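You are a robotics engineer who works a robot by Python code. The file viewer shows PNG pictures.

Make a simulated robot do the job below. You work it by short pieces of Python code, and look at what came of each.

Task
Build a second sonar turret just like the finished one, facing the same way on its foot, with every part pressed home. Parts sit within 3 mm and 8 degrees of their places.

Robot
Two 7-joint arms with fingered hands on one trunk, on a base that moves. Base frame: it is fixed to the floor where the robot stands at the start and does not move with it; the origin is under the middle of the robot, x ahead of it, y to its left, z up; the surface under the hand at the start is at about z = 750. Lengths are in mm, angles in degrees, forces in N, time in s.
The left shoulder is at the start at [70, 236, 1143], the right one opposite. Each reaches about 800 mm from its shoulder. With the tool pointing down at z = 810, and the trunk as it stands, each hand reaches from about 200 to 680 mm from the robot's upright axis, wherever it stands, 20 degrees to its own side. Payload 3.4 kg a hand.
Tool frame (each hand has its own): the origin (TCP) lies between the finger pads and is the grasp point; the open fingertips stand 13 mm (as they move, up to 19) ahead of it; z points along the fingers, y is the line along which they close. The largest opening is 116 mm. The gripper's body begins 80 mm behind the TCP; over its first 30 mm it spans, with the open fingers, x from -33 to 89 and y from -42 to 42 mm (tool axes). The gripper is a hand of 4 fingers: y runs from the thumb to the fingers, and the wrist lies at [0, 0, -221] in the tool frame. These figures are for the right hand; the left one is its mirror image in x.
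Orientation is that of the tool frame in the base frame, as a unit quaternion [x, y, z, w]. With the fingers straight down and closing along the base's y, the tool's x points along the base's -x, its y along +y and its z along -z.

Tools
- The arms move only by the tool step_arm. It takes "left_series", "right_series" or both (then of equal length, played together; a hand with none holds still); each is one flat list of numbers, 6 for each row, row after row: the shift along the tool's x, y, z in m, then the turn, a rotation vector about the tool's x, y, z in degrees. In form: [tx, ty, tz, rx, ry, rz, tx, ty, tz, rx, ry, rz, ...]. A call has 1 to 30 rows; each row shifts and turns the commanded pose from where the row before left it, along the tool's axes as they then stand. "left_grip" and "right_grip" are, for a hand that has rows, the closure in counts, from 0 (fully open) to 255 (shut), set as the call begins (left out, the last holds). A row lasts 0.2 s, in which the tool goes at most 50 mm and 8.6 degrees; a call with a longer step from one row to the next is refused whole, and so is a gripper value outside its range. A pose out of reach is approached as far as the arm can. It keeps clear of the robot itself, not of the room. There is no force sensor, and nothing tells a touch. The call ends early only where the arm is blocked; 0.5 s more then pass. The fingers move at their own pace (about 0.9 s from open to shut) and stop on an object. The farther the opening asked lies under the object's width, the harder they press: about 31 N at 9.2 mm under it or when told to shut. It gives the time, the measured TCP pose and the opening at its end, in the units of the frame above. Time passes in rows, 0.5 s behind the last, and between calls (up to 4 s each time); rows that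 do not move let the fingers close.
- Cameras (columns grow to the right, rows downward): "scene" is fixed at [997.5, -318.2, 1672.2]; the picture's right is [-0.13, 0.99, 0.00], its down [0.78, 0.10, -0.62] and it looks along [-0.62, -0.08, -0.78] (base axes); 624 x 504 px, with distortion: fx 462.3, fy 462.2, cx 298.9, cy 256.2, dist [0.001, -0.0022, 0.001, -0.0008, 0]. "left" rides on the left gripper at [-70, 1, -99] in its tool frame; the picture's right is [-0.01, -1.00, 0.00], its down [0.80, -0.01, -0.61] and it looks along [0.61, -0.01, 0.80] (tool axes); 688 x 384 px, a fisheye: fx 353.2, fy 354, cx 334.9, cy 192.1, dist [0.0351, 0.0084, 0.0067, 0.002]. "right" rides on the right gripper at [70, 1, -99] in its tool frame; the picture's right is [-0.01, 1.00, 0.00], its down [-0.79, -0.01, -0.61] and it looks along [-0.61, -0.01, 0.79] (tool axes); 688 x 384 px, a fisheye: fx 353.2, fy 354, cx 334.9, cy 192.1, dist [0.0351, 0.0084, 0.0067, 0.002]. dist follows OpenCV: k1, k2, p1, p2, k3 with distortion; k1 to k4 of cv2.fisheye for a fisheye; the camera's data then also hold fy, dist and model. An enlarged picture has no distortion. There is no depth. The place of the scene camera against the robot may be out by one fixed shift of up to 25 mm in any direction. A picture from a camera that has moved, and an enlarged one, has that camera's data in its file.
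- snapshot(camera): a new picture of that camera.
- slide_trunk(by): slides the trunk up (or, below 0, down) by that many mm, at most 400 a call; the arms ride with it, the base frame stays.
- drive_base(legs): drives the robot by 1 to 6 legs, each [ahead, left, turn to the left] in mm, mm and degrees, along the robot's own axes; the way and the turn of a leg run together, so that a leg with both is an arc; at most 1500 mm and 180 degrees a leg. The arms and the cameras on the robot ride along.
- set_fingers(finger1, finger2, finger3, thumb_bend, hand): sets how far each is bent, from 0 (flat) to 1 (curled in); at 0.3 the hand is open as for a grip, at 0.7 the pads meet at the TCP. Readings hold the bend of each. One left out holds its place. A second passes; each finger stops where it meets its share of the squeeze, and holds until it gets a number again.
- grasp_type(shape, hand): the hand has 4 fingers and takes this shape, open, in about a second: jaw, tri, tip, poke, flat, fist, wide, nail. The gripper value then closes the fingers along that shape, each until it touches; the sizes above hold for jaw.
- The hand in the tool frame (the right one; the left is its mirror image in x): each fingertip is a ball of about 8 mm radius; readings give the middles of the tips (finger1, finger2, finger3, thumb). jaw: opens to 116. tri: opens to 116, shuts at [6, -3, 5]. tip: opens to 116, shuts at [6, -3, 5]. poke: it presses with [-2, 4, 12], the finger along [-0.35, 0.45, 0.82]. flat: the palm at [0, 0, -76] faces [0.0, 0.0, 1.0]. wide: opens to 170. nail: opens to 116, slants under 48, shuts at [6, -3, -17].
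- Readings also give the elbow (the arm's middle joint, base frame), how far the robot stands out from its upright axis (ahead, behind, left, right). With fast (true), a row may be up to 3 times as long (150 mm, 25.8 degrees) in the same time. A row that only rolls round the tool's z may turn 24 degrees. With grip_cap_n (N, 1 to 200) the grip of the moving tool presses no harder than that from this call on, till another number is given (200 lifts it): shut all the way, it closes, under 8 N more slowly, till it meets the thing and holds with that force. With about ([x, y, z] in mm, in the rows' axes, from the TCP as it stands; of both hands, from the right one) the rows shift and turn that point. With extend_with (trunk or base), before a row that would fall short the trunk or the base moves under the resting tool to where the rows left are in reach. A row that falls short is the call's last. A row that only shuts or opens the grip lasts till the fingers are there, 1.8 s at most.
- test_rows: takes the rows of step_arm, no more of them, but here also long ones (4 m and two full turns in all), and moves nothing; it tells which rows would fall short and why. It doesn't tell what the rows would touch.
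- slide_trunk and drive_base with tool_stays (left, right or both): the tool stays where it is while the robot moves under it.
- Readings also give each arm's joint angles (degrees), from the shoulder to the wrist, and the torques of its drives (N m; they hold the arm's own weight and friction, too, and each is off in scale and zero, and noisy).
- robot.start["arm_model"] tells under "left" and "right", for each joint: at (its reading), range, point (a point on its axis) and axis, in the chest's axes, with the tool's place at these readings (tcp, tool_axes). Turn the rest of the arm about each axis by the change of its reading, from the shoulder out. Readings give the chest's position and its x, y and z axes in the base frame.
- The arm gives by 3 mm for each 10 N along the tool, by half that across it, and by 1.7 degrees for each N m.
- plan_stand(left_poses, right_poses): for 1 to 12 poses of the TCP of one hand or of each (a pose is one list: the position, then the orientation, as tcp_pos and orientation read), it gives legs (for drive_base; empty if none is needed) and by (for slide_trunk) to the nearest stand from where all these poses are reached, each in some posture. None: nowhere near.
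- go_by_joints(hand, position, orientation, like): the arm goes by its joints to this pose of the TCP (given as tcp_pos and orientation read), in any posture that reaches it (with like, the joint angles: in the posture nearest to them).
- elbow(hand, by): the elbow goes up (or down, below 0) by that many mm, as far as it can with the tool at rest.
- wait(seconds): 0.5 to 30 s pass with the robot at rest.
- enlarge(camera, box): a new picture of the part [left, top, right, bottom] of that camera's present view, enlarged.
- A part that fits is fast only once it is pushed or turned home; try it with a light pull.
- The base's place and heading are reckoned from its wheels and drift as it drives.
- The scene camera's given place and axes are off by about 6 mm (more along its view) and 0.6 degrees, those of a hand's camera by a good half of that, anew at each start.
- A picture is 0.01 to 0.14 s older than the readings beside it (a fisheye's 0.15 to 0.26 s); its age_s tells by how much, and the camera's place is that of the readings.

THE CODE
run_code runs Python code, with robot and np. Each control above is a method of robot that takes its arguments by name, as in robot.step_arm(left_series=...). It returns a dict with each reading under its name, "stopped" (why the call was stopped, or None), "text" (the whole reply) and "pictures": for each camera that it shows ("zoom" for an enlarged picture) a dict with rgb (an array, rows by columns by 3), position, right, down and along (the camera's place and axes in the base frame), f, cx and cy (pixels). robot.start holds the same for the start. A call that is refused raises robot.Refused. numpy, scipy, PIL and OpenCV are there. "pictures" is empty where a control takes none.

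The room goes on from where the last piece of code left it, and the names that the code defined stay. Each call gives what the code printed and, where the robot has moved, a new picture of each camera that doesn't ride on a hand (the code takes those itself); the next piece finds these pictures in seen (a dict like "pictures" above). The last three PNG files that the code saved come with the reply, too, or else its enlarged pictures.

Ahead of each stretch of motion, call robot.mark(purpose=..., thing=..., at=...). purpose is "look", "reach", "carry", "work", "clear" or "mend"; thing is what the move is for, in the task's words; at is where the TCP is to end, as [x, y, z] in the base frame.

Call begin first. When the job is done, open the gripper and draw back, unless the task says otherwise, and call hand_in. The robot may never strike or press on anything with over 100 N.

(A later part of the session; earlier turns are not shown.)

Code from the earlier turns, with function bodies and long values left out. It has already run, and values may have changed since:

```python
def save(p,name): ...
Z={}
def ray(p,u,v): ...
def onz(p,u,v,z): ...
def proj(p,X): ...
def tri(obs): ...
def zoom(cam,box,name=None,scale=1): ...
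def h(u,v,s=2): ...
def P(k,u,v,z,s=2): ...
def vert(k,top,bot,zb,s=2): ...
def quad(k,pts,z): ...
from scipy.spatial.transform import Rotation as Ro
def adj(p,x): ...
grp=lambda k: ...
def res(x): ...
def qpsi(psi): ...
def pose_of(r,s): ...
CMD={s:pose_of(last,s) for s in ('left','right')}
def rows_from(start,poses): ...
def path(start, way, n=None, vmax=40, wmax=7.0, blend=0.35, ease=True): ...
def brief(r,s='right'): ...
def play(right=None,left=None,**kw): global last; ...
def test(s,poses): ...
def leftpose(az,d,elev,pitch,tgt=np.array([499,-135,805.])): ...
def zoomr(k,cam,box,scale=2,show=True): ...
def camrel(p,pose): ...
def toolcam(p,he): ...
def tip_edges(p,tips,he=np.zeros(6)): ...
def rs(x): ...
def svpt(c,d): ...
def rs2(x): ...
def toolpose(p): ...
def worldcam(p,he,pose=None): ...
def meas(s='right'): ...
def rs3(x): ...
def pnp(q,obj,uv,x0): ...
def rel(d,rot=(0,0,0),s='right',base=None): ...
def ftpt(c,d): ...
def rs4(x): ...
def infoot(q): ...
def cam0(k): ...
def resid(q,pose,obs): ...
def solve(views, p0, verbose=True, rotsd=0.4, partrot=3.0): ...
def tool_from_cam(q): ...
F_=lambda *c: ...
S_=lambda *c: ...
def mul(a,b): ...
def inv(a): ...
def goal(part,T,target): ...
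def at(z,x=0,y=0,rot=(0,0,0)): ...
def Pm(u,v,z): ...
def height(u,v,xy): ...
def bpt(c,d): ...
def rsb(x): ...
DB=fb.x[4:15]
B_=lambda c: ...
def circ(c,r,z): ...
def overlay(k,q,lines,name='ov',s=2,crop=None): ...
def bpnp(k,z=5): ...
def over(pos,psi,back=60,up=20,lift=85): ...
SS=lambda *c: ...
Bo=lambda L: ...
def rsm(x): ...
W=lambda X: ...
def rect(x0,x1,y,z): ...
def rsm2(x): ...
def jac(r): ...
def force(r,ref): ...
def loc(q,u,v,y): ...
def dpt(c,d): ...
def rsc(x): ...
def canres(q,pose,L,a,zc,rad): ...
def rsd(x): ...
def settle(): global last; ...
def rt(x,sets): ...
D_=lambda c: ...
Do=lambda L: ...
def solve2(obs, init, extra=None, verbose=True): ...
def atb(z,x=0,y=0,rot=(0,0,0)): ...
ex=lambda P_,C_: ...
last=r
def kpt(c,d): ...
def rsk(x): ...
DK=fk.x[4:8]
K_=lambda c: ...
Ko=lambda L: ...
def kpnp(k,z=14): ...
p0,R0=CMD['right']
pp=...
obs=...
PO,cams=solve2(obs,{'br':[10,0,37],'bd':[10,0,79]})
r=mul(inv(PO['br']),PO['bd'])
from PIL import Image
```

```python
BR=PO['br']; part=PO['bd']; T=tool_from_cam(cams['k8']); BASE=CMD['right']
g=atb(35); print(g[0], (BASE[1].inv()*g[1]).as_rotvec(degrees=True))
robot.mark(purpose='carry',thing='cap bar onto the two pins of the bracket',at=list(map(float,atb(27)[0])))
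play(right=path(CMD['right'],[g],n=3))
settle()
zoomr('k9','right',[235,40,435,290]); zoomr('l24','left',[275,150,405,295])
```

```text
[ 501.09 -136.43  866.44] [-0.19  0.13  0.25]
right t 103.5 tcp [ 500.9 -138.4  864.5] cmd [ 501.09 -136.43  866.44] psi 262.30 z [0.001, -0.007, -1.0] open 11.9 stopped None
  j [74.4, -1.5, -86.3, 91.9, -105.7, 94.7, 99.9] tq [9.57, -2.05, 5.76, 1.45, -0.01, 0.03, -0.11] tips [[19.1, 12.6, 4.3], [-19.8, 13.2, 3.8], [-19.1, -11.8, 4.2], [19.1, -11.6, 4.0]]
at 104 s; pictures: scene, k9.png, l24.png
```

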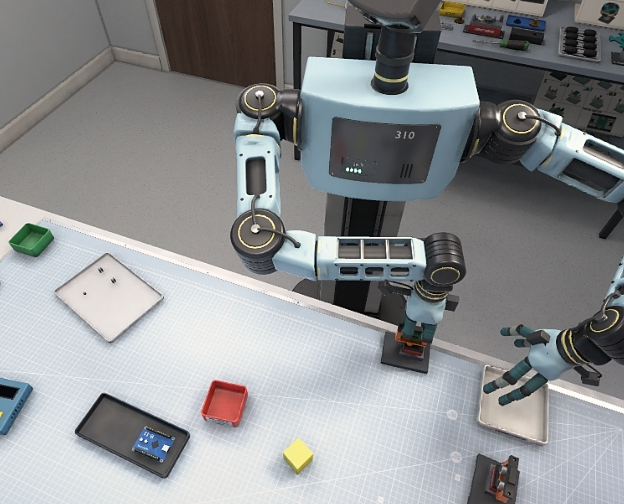

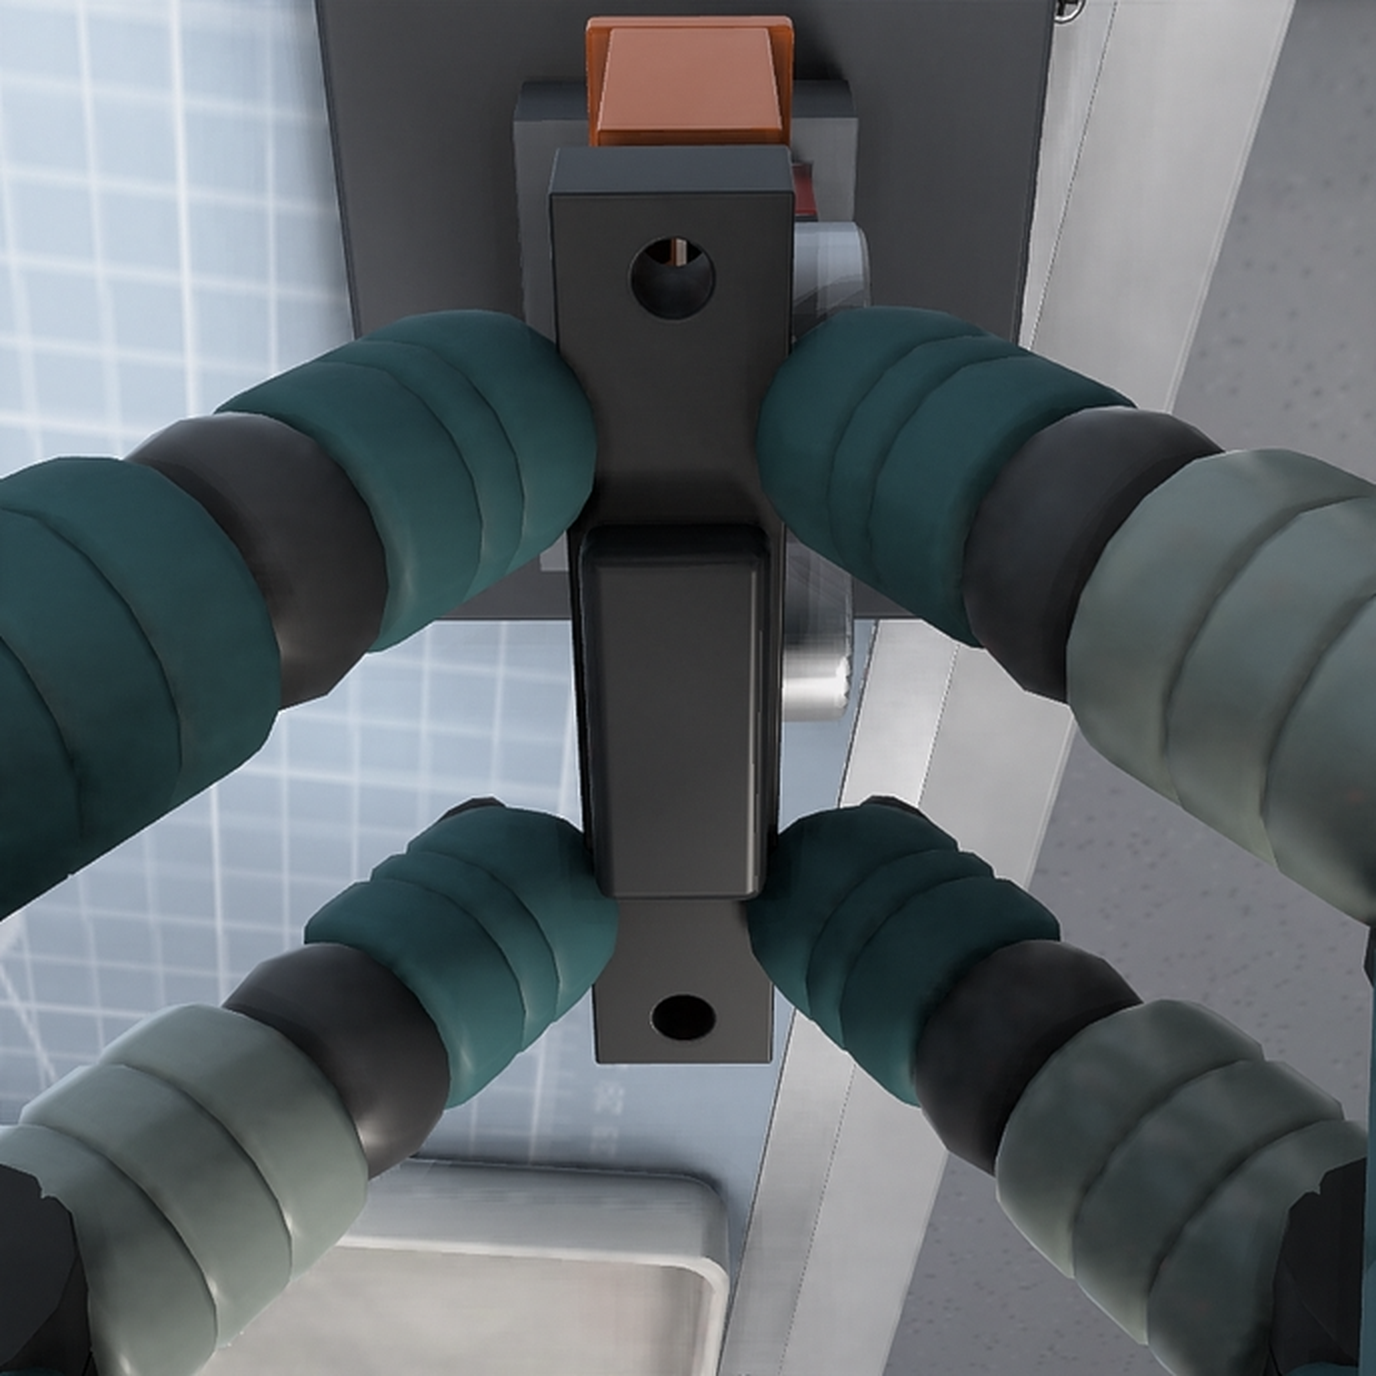

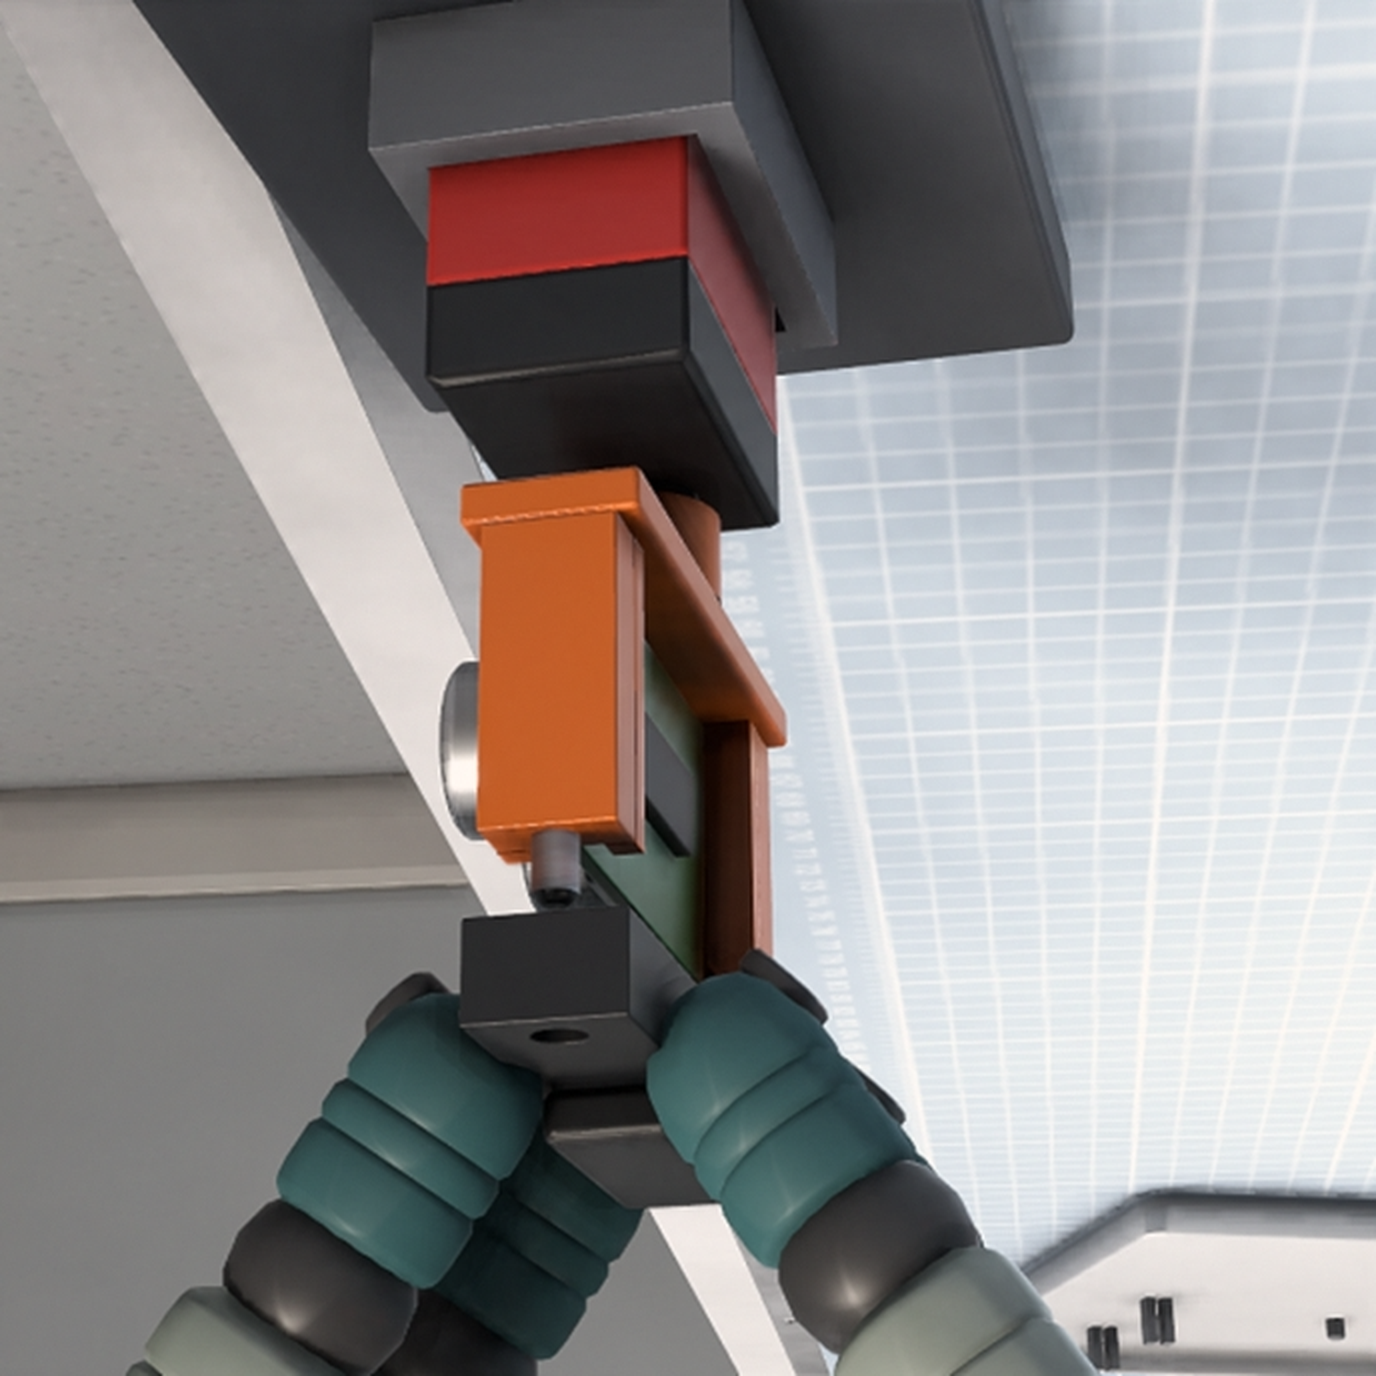

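```python
obs=[('k9','r',None,[(F_('o',1,1),514,121),(F_('o',1,-1),858,118),(F_('ob',1,1),524,82),(F_('ob',1,-1),848,80),(F_('o',-1,1),541,571)]),
('k9','r','br',Bo([('xo w 0',610,28),('xo -w 0',767,27),('xo w H',597,130),('xo -w H',782,129)])),
('k9','r','bd',Ko([('L W H',550,194),('L -W H',795,192),('-L W H',596,1063),('-L -W H',772,1064),('L W 0',557,147),('L -W 0',788,145),('xh 0 H',673,278),('-xh 0 H',683,1017)])),
('l24','l',None,[(F_('o',-1,-1),368,150),(F_('o',-1,1),733,101),(F_('o',1,1),837,344),(F_('i',-1,-1),427,169),(F_('i',-1,1),697,135),(F_('ob',-1,-1),372,21)]),
('l24','l','br',Bo([('-xo -w H',477,831),('-xo w H',618,819),('-xi w H',644,851),('-xo -w 0',483,526),('-xo w 0',616,513),('-xp 0 Hp',555,903),('xi w 0',749,720)])),
('l24','l','bd',Ko([('-L -W 0',463,918),('-L W 0',629,906),('-L -W H',461,1028),('-L W H',630,1017),('-xh 0 H',560,1036)]))]
PO,cams=solve2(obs,{'br':[10,0,37],'bd':[10,0,73]})
r=mul(inv(PO['br']),PO['bd']); print(r[0], r[1].as_rotvec(degrees=True))
print(last['right_tcp_pos'] if 'right_tcp_pos' in last else list(last))
```

```text
br [ 9.82 -0.53 36.64  0.19  0.07 -0.06] sd [0.17 0.14 0.15 0.22 0.2  0.12]
bd [ 9.13  0.21 72.15  0.26 -0.05  0.15] sd [0.28 0.25 0.25 0.36 0.33 0.13]
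 cam [[ 1.14  1.18 -1.46  0.28 -0.22  0.16]
 [ 2.5   0.88 -1.48  0.18  0.44  0.2 ]]
 res [-0.2 -0.6 -0.3 -0.   0.1  0.1  0.   0.2  0.2  0.3  0.7 -0.1 -0.2 -0.   0.1  0.  -0.4  0.1 -0.6 -0.4  0.2 -0.5 -0.1  0.5 -0.  -0.6  0.2  0.4  0.2
  0.3  0.1  0.3  0.1  0.   0.1  0.3 -0.3  1.2 -0.2  0.2  0.4 -0.7 -0.5 -0.9  0.2  0.   0.1 -0.5 -0.5  0.  -0.   0.5 -0.2 -0.2  0.3 -0.4  0.2  0.7
  0.2 -0.  -0.5  1.2  0.6  1.  -0.7 -0.9  0.2 -1.   0.5 -0.1]
[-0.73  0.86 35.5 ] [ 0.06 -0.12  0.21]
[500.7, -138.3, 864.3]
at 104 s; pictures: none, as the robot has not moved
```

```python
BR=PO['br']; part=PO['bd']; T=tool_from_cam(cams['k9']); BASE=CMD['right']; REF=last
g=atb(33.3,-0.05,0.05); print(g[0], (BASE[1].inv()*g[1]).as_rotvec(degrees=True))
play(right=path(CMD['right'],[g],n=2))
settle(); print(force(last,REF), last['right_tcp_pos'])
zoomr('k10','right',[235,40,435,290]); zoomr('l25','left',[275,150,405,295])
```

```text
[ 500.19 -137.02  864.24] [-0.06 -0.12  0.21]
right t 104.6 tcp [ 499.1 -138.2  862.1] cmd [ 500.19 -137.02  864.24] psi 261.97 z [-0.0, -0.006, -1.0] open 11.9 stopped None
  j [74.2, -1.4, -86.4, 92.1, -105.9, 94.6, 100.4] tq [9.55, -2.15, 5.91, 1.42, 0.07, 0.19, -0.06] tips [[19.1, 12.6, 4.3], [-19.8, 13.2, 3.8], [-19.1, -11.8, 4.2], [19.1, -11.6, 4.0]]
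[-0.19 -0.07 -0.  ] [498.9, -138.1, 862.0]
at 105 s; pictures: scene, k10.png, l25.png
```

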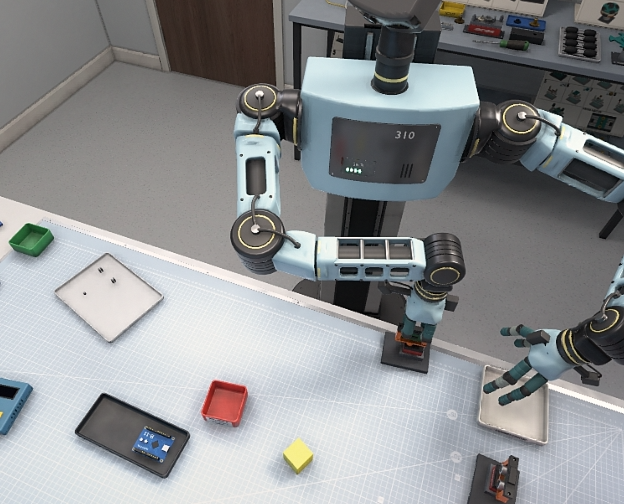

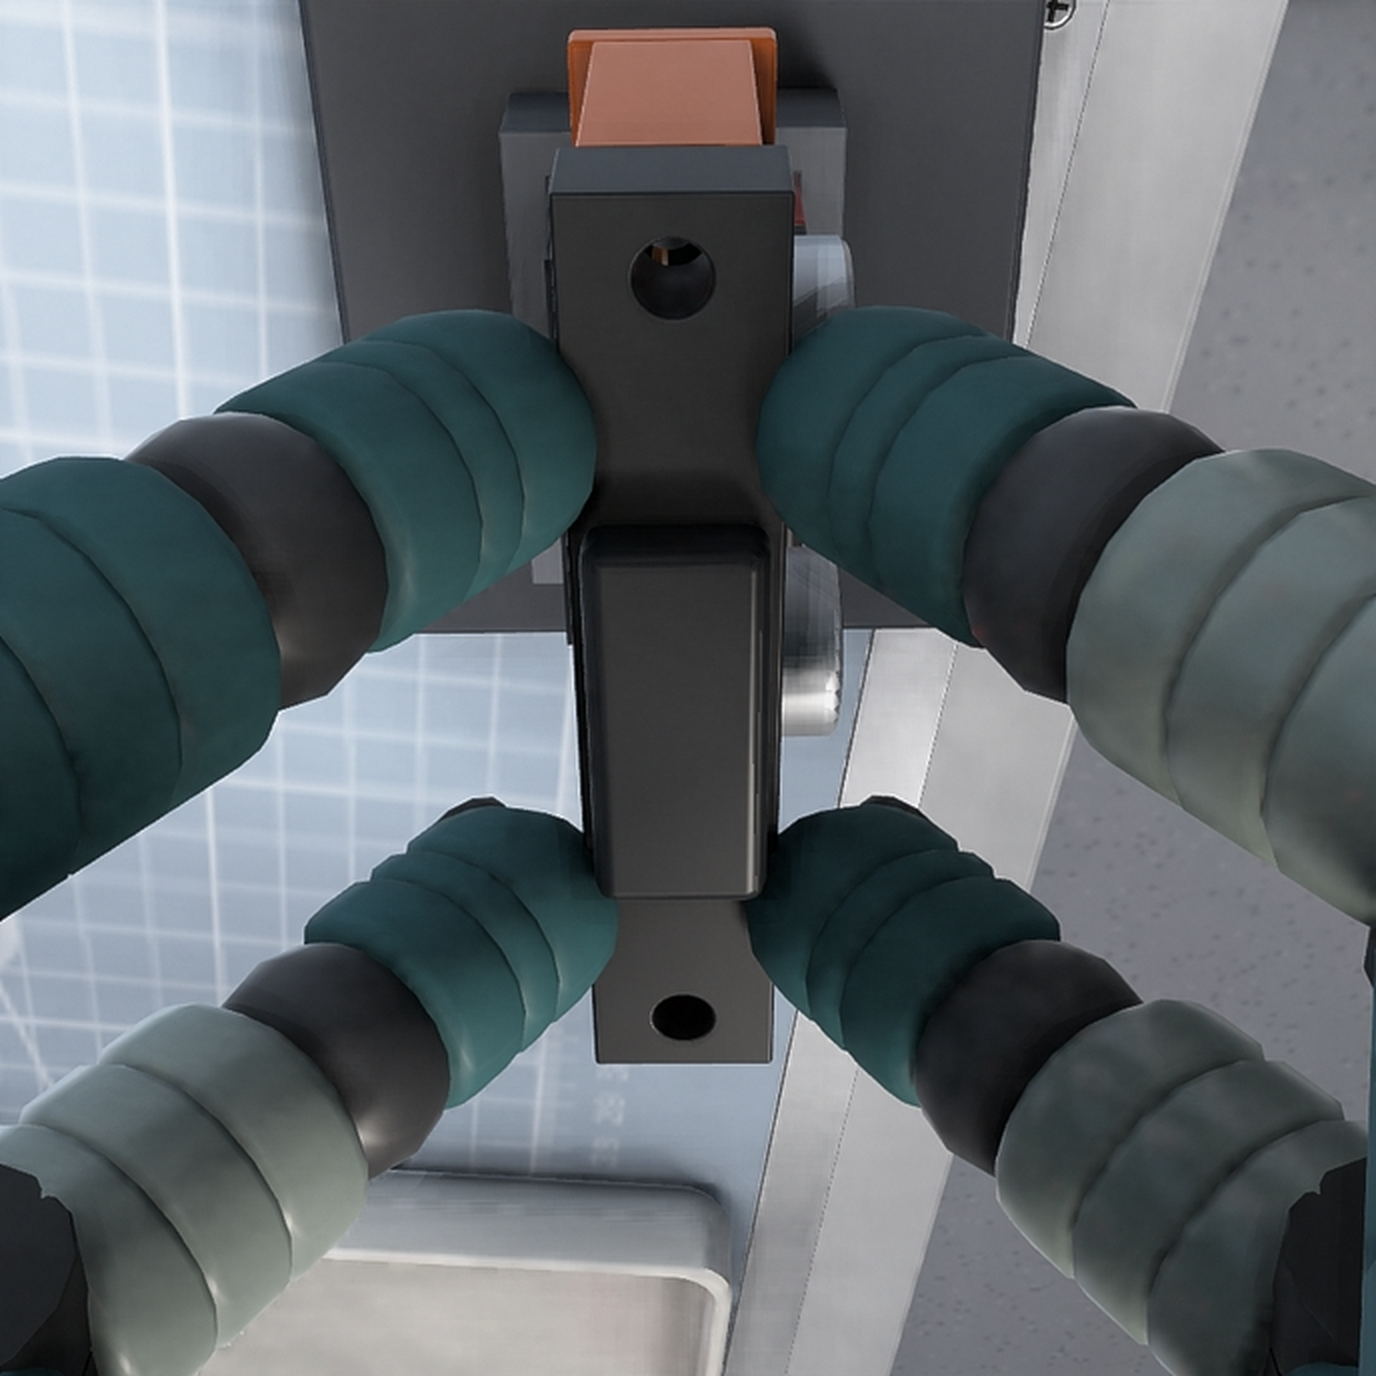

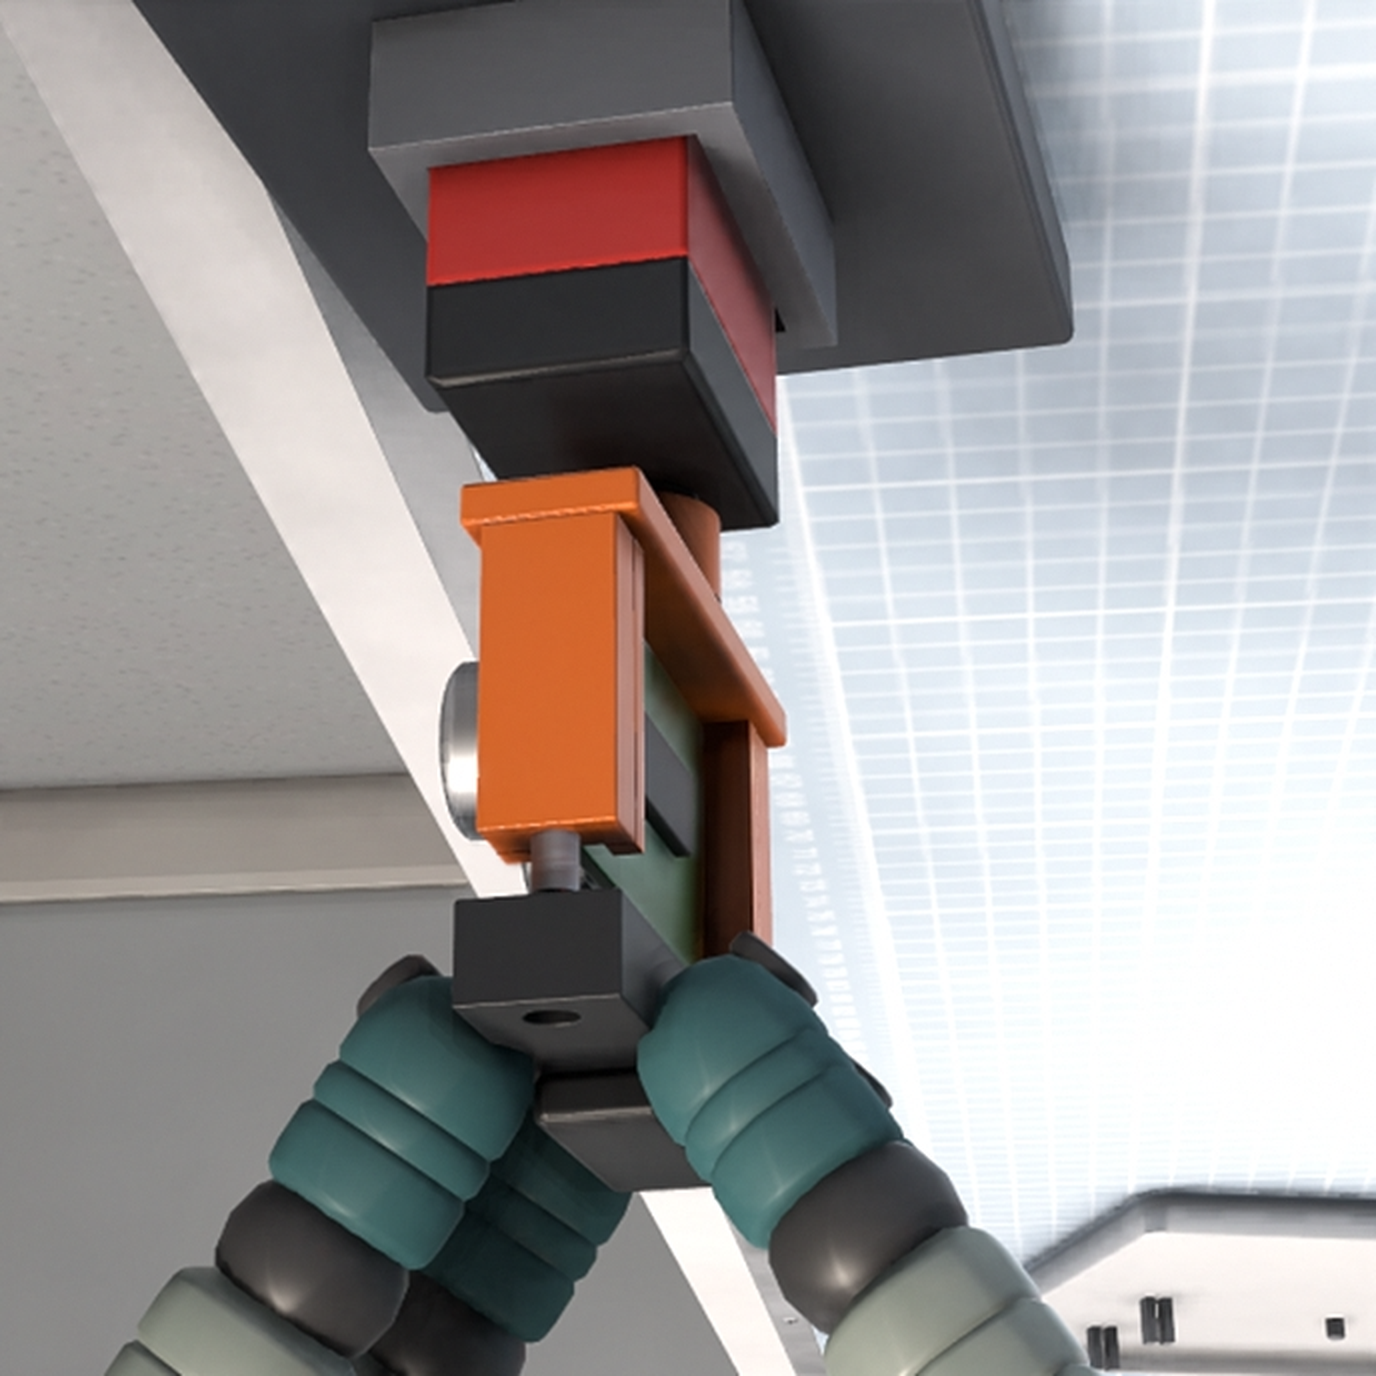

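```python
obs=[('k10','r',None,[(F_('o',1,1),499,133),(F_('o',1,-1),846,128),(F_('ob',1,1),509,93),(F_('ob',1,-1),837,89),(F_('o',-1,1),533,584)]),
('k10','r','br',Bo([('xo w 0',592,41),('xo -w 0',751,39)])),
('k10','r','bd',Ko([('L W H',550,194),('L -W H',795,192),('-L W H',596,1063),('-L -W H',772,1064),('L W 0',557,147),('L -W 0',788,145),('xh 0 H',673,278),('-xh 0 H',683,1017)])),
('l25','l',None,[(F_('o',-1,-1),368,150),(F_('o',-1,1),733,101),(F_('o',1,1),837,344),(F_('i',-1,-1),427,169),(F_('i',-1,1),697,135),(F_('ob',-1,-1),372,21)]),
('l25','l','br',Bo([('-xo -w H',477,831),('-xo w H',618,819),('-xi w H',644,851),('-xo -w 0',483,526),('-xo w 0',616,513),('xi w 0',749,720)])),
('l25','l','bd',Ko([('-L -W 0',456,900),('-L W 0',621,888),('-L -W H',453,1006),('-L W H',621,995),('-xh 0 H',552,1017)]))]
PO,cams=solve2(obs,{'br':[10,0,37],'bd':[10,0,71]})
r=mul(inv(PO['br']),PO['bd']); print(r[0], r[1].as_rotvec(degrees=True))
```

```text
br [10.   -0.6  36.56  0.03  0.03 -0.09] sd [0.22 0.15 0.15 0.27 0.24 0.13]
bd [ 9.87 -0.9  70.14  0.24  0.04 -0.33] sd [0.32 0.25 0.35 0.32 0.38 0.13]
 cam [[ 1.24  1.36 -1.78  0.24 -0.25  0.13]
 [ 2.81 -1.12 -2.41  0.24  0.58  0.27]]
 res [-0.  -0.2 -0.3 -0.2  0.6  0.3 -0.2 -0.1 -0.1  0.3  0.6 -0.  -0.5 -0.  -0.7 -0.3  0.2 -0.4 -0.1  0.5 -0.  -0.7  0.   0.3  0.3  0.2  0.1  0.4  0.1
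 -0.   0.1  0.3 -0.3  1.3  0.   0.2  0.4 -0.7 -0.5 -0.8  0.2 -0.   0.3 -0.3 -0.3  0.1  0.1  0.5 -0.4  0.   0.2 -0.3  0.1  0.  -0.8  0.4  0.4  0.4
 -0.5 -0.1  0.5 -0.1  0.3 -0.7]
[-0.14 -0.28 33.58] [ 0.21  0.01 -0.24]
at 105 s; pictures: none, as the robot has not moved
```

```python
BR=PO['br']; part=PO['bd']; T=tool_from_cam(cams['k10']); BASE=CMD['right']; REF=last
def dn(d,x=0,y=0): 
    return mul(BASE,(np.array([x,-y,d],float),Ro.identity()))
g=dn(6.5,0.05,0.12); print(g[0], atb(27.07)[0])
play(right=path(CMD['right'],[g],n=5))
settle(); print(force(last,REF), last['right_tcp_pos'])
zoomr('k11','right',[235,40,435,290]); zoomr('l26','left',[275,150,405,295])
```

```text
[ 500.27 -137.08  857.74] [ 500.43 -137.22  857.73]
right t 106.5 tcp [ 499.  -138.   855.9] cmd [ 500.27 -137.08  857.74] psi 261.81 z [-0.0, -0.006, -1.0] open 11.9 stopped None
  j [73.7, -1.3, -87.1, 92.1, -106.4, 94.0, 100.4] tq [9.45, -1.26, 5.72, 1.7, 0.1, 0.09, -0.11] tips [[19.1, 12.6, 4.3], [-19.8, 13.2, 3.8], [-19.1, -11.8, 4.2], [19.1, -11.6, 4.0]]
[ 0.45 -0.08 -0.1 ] [499.2, -138.1, 855.8]
at 107 s; pictures: scene, k11.png, l26.png
```

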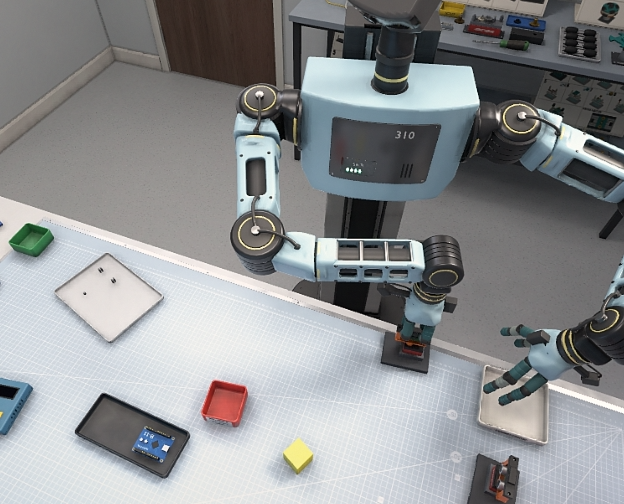

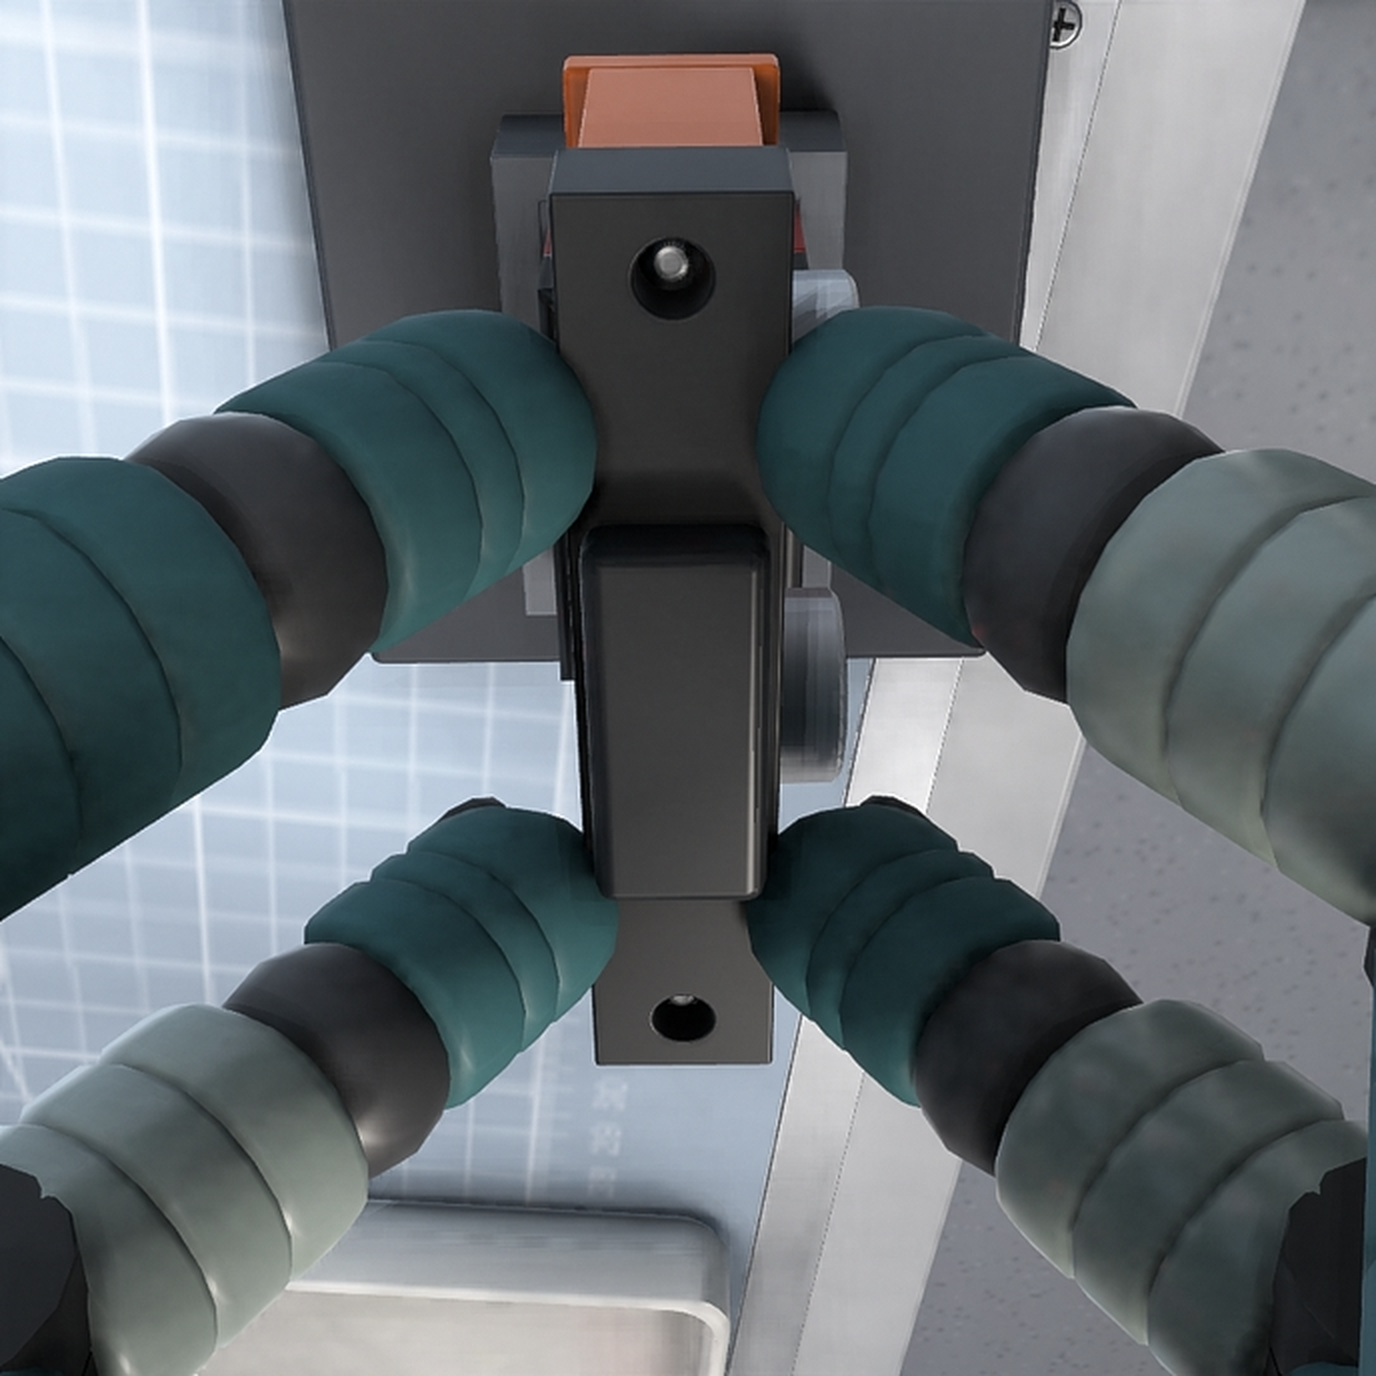

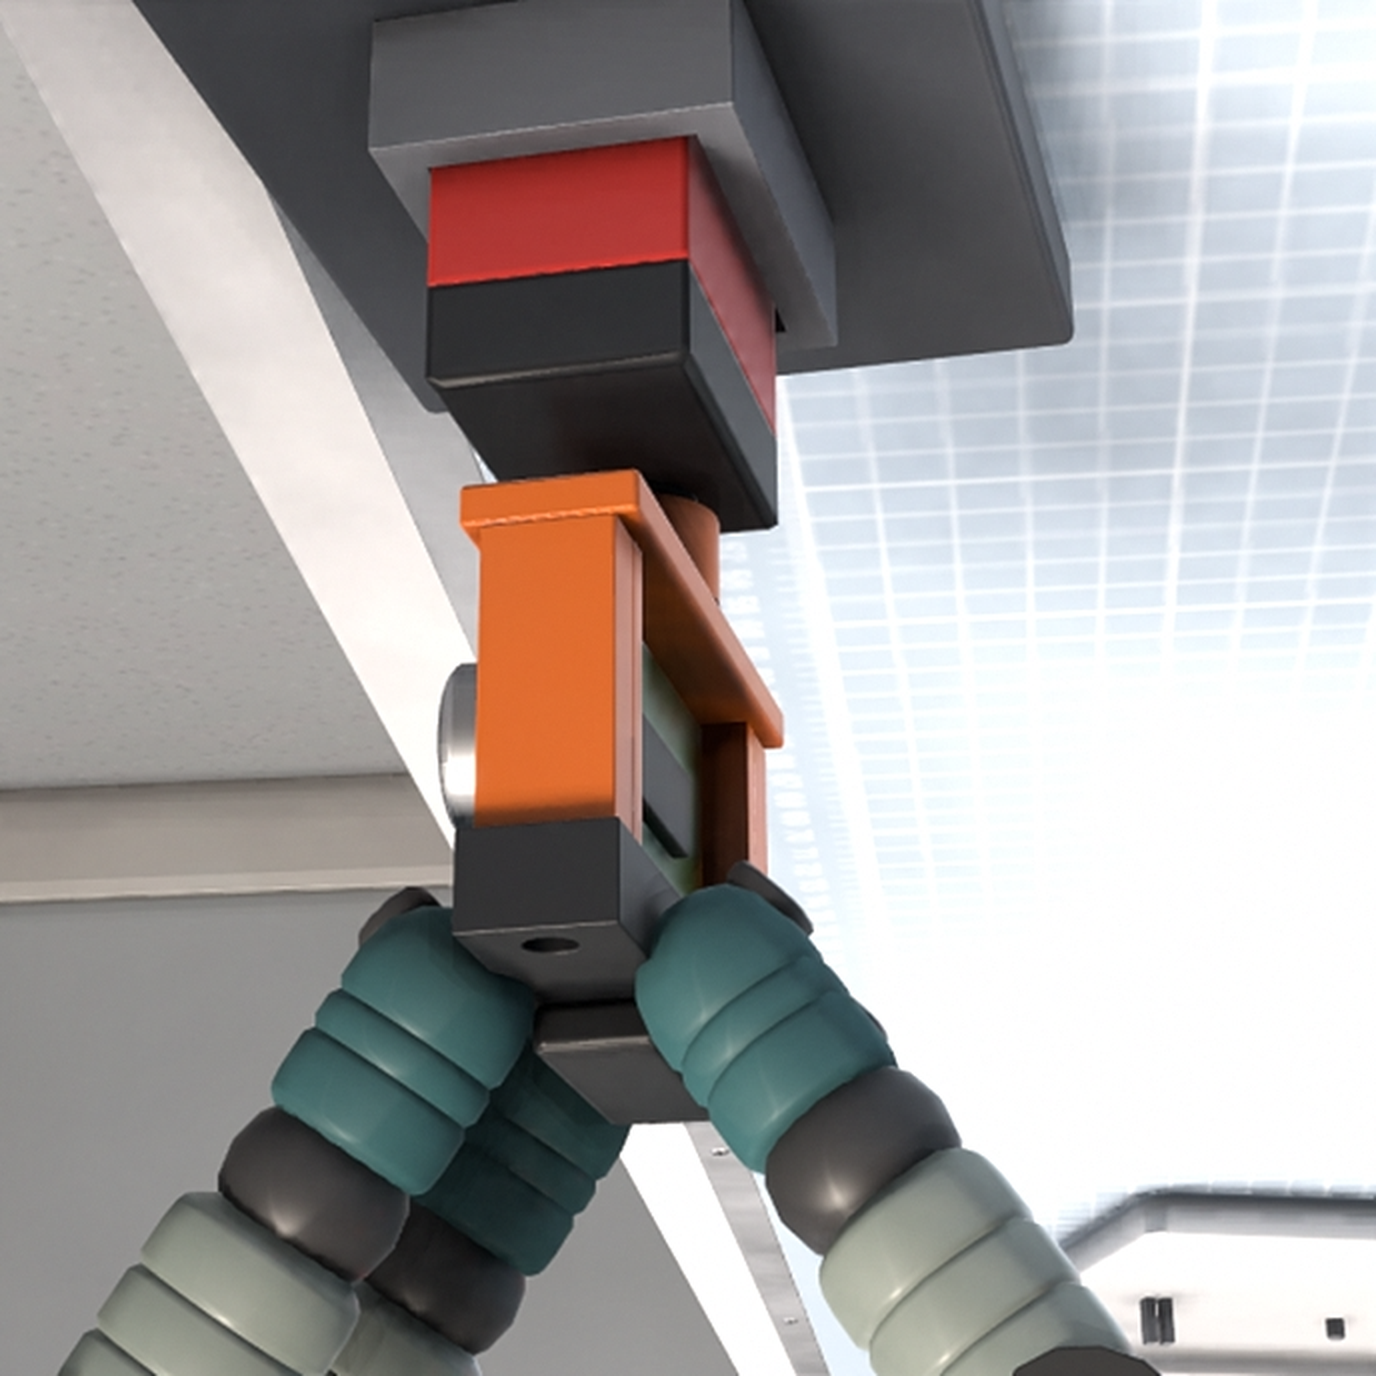

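```python
REF=last
g=dn(12.0,0.05,0.12)
robot.mark(purpose='work',thing='press the cap bar home on its pins',at=list(map(float,dn(7)[0])))
play(right=path(CMD['right'],[g],n=5),grip_cap_n=14,right_grip=255)
settle(); print(force(last,REF), last['right_tcp_pos'])
zoomr('k12','right',[235,40,435,290]); zoomr('l27','left',[275,150,405,295])
```

```text
right t 108.2 tcp [ 499.8 -138.1  855.8] cmd [ 500.25 -137.08  852.24] psi 261.81 z [0.001, -0.004, -1.0] open 12.3 stopped None
  j [73.5, -1.3, -87.2, 91.8, -106.6, 93.7, 100.2] tq [6.35, -0.87, 2.56, 0.83, 0.15, -0.08, -0.12] tips [[18.4, 12.3, 4.2], [-19.8, 13.2, 3.8], [-19.1, -11.8, 4.2], [19.1, -11.6, 4.0]]
[ -0.59  -0.32 -11.22] [499.8, -138.2, 855.7]
at 109 s; pictures: scene, k12.png, l27.png
```

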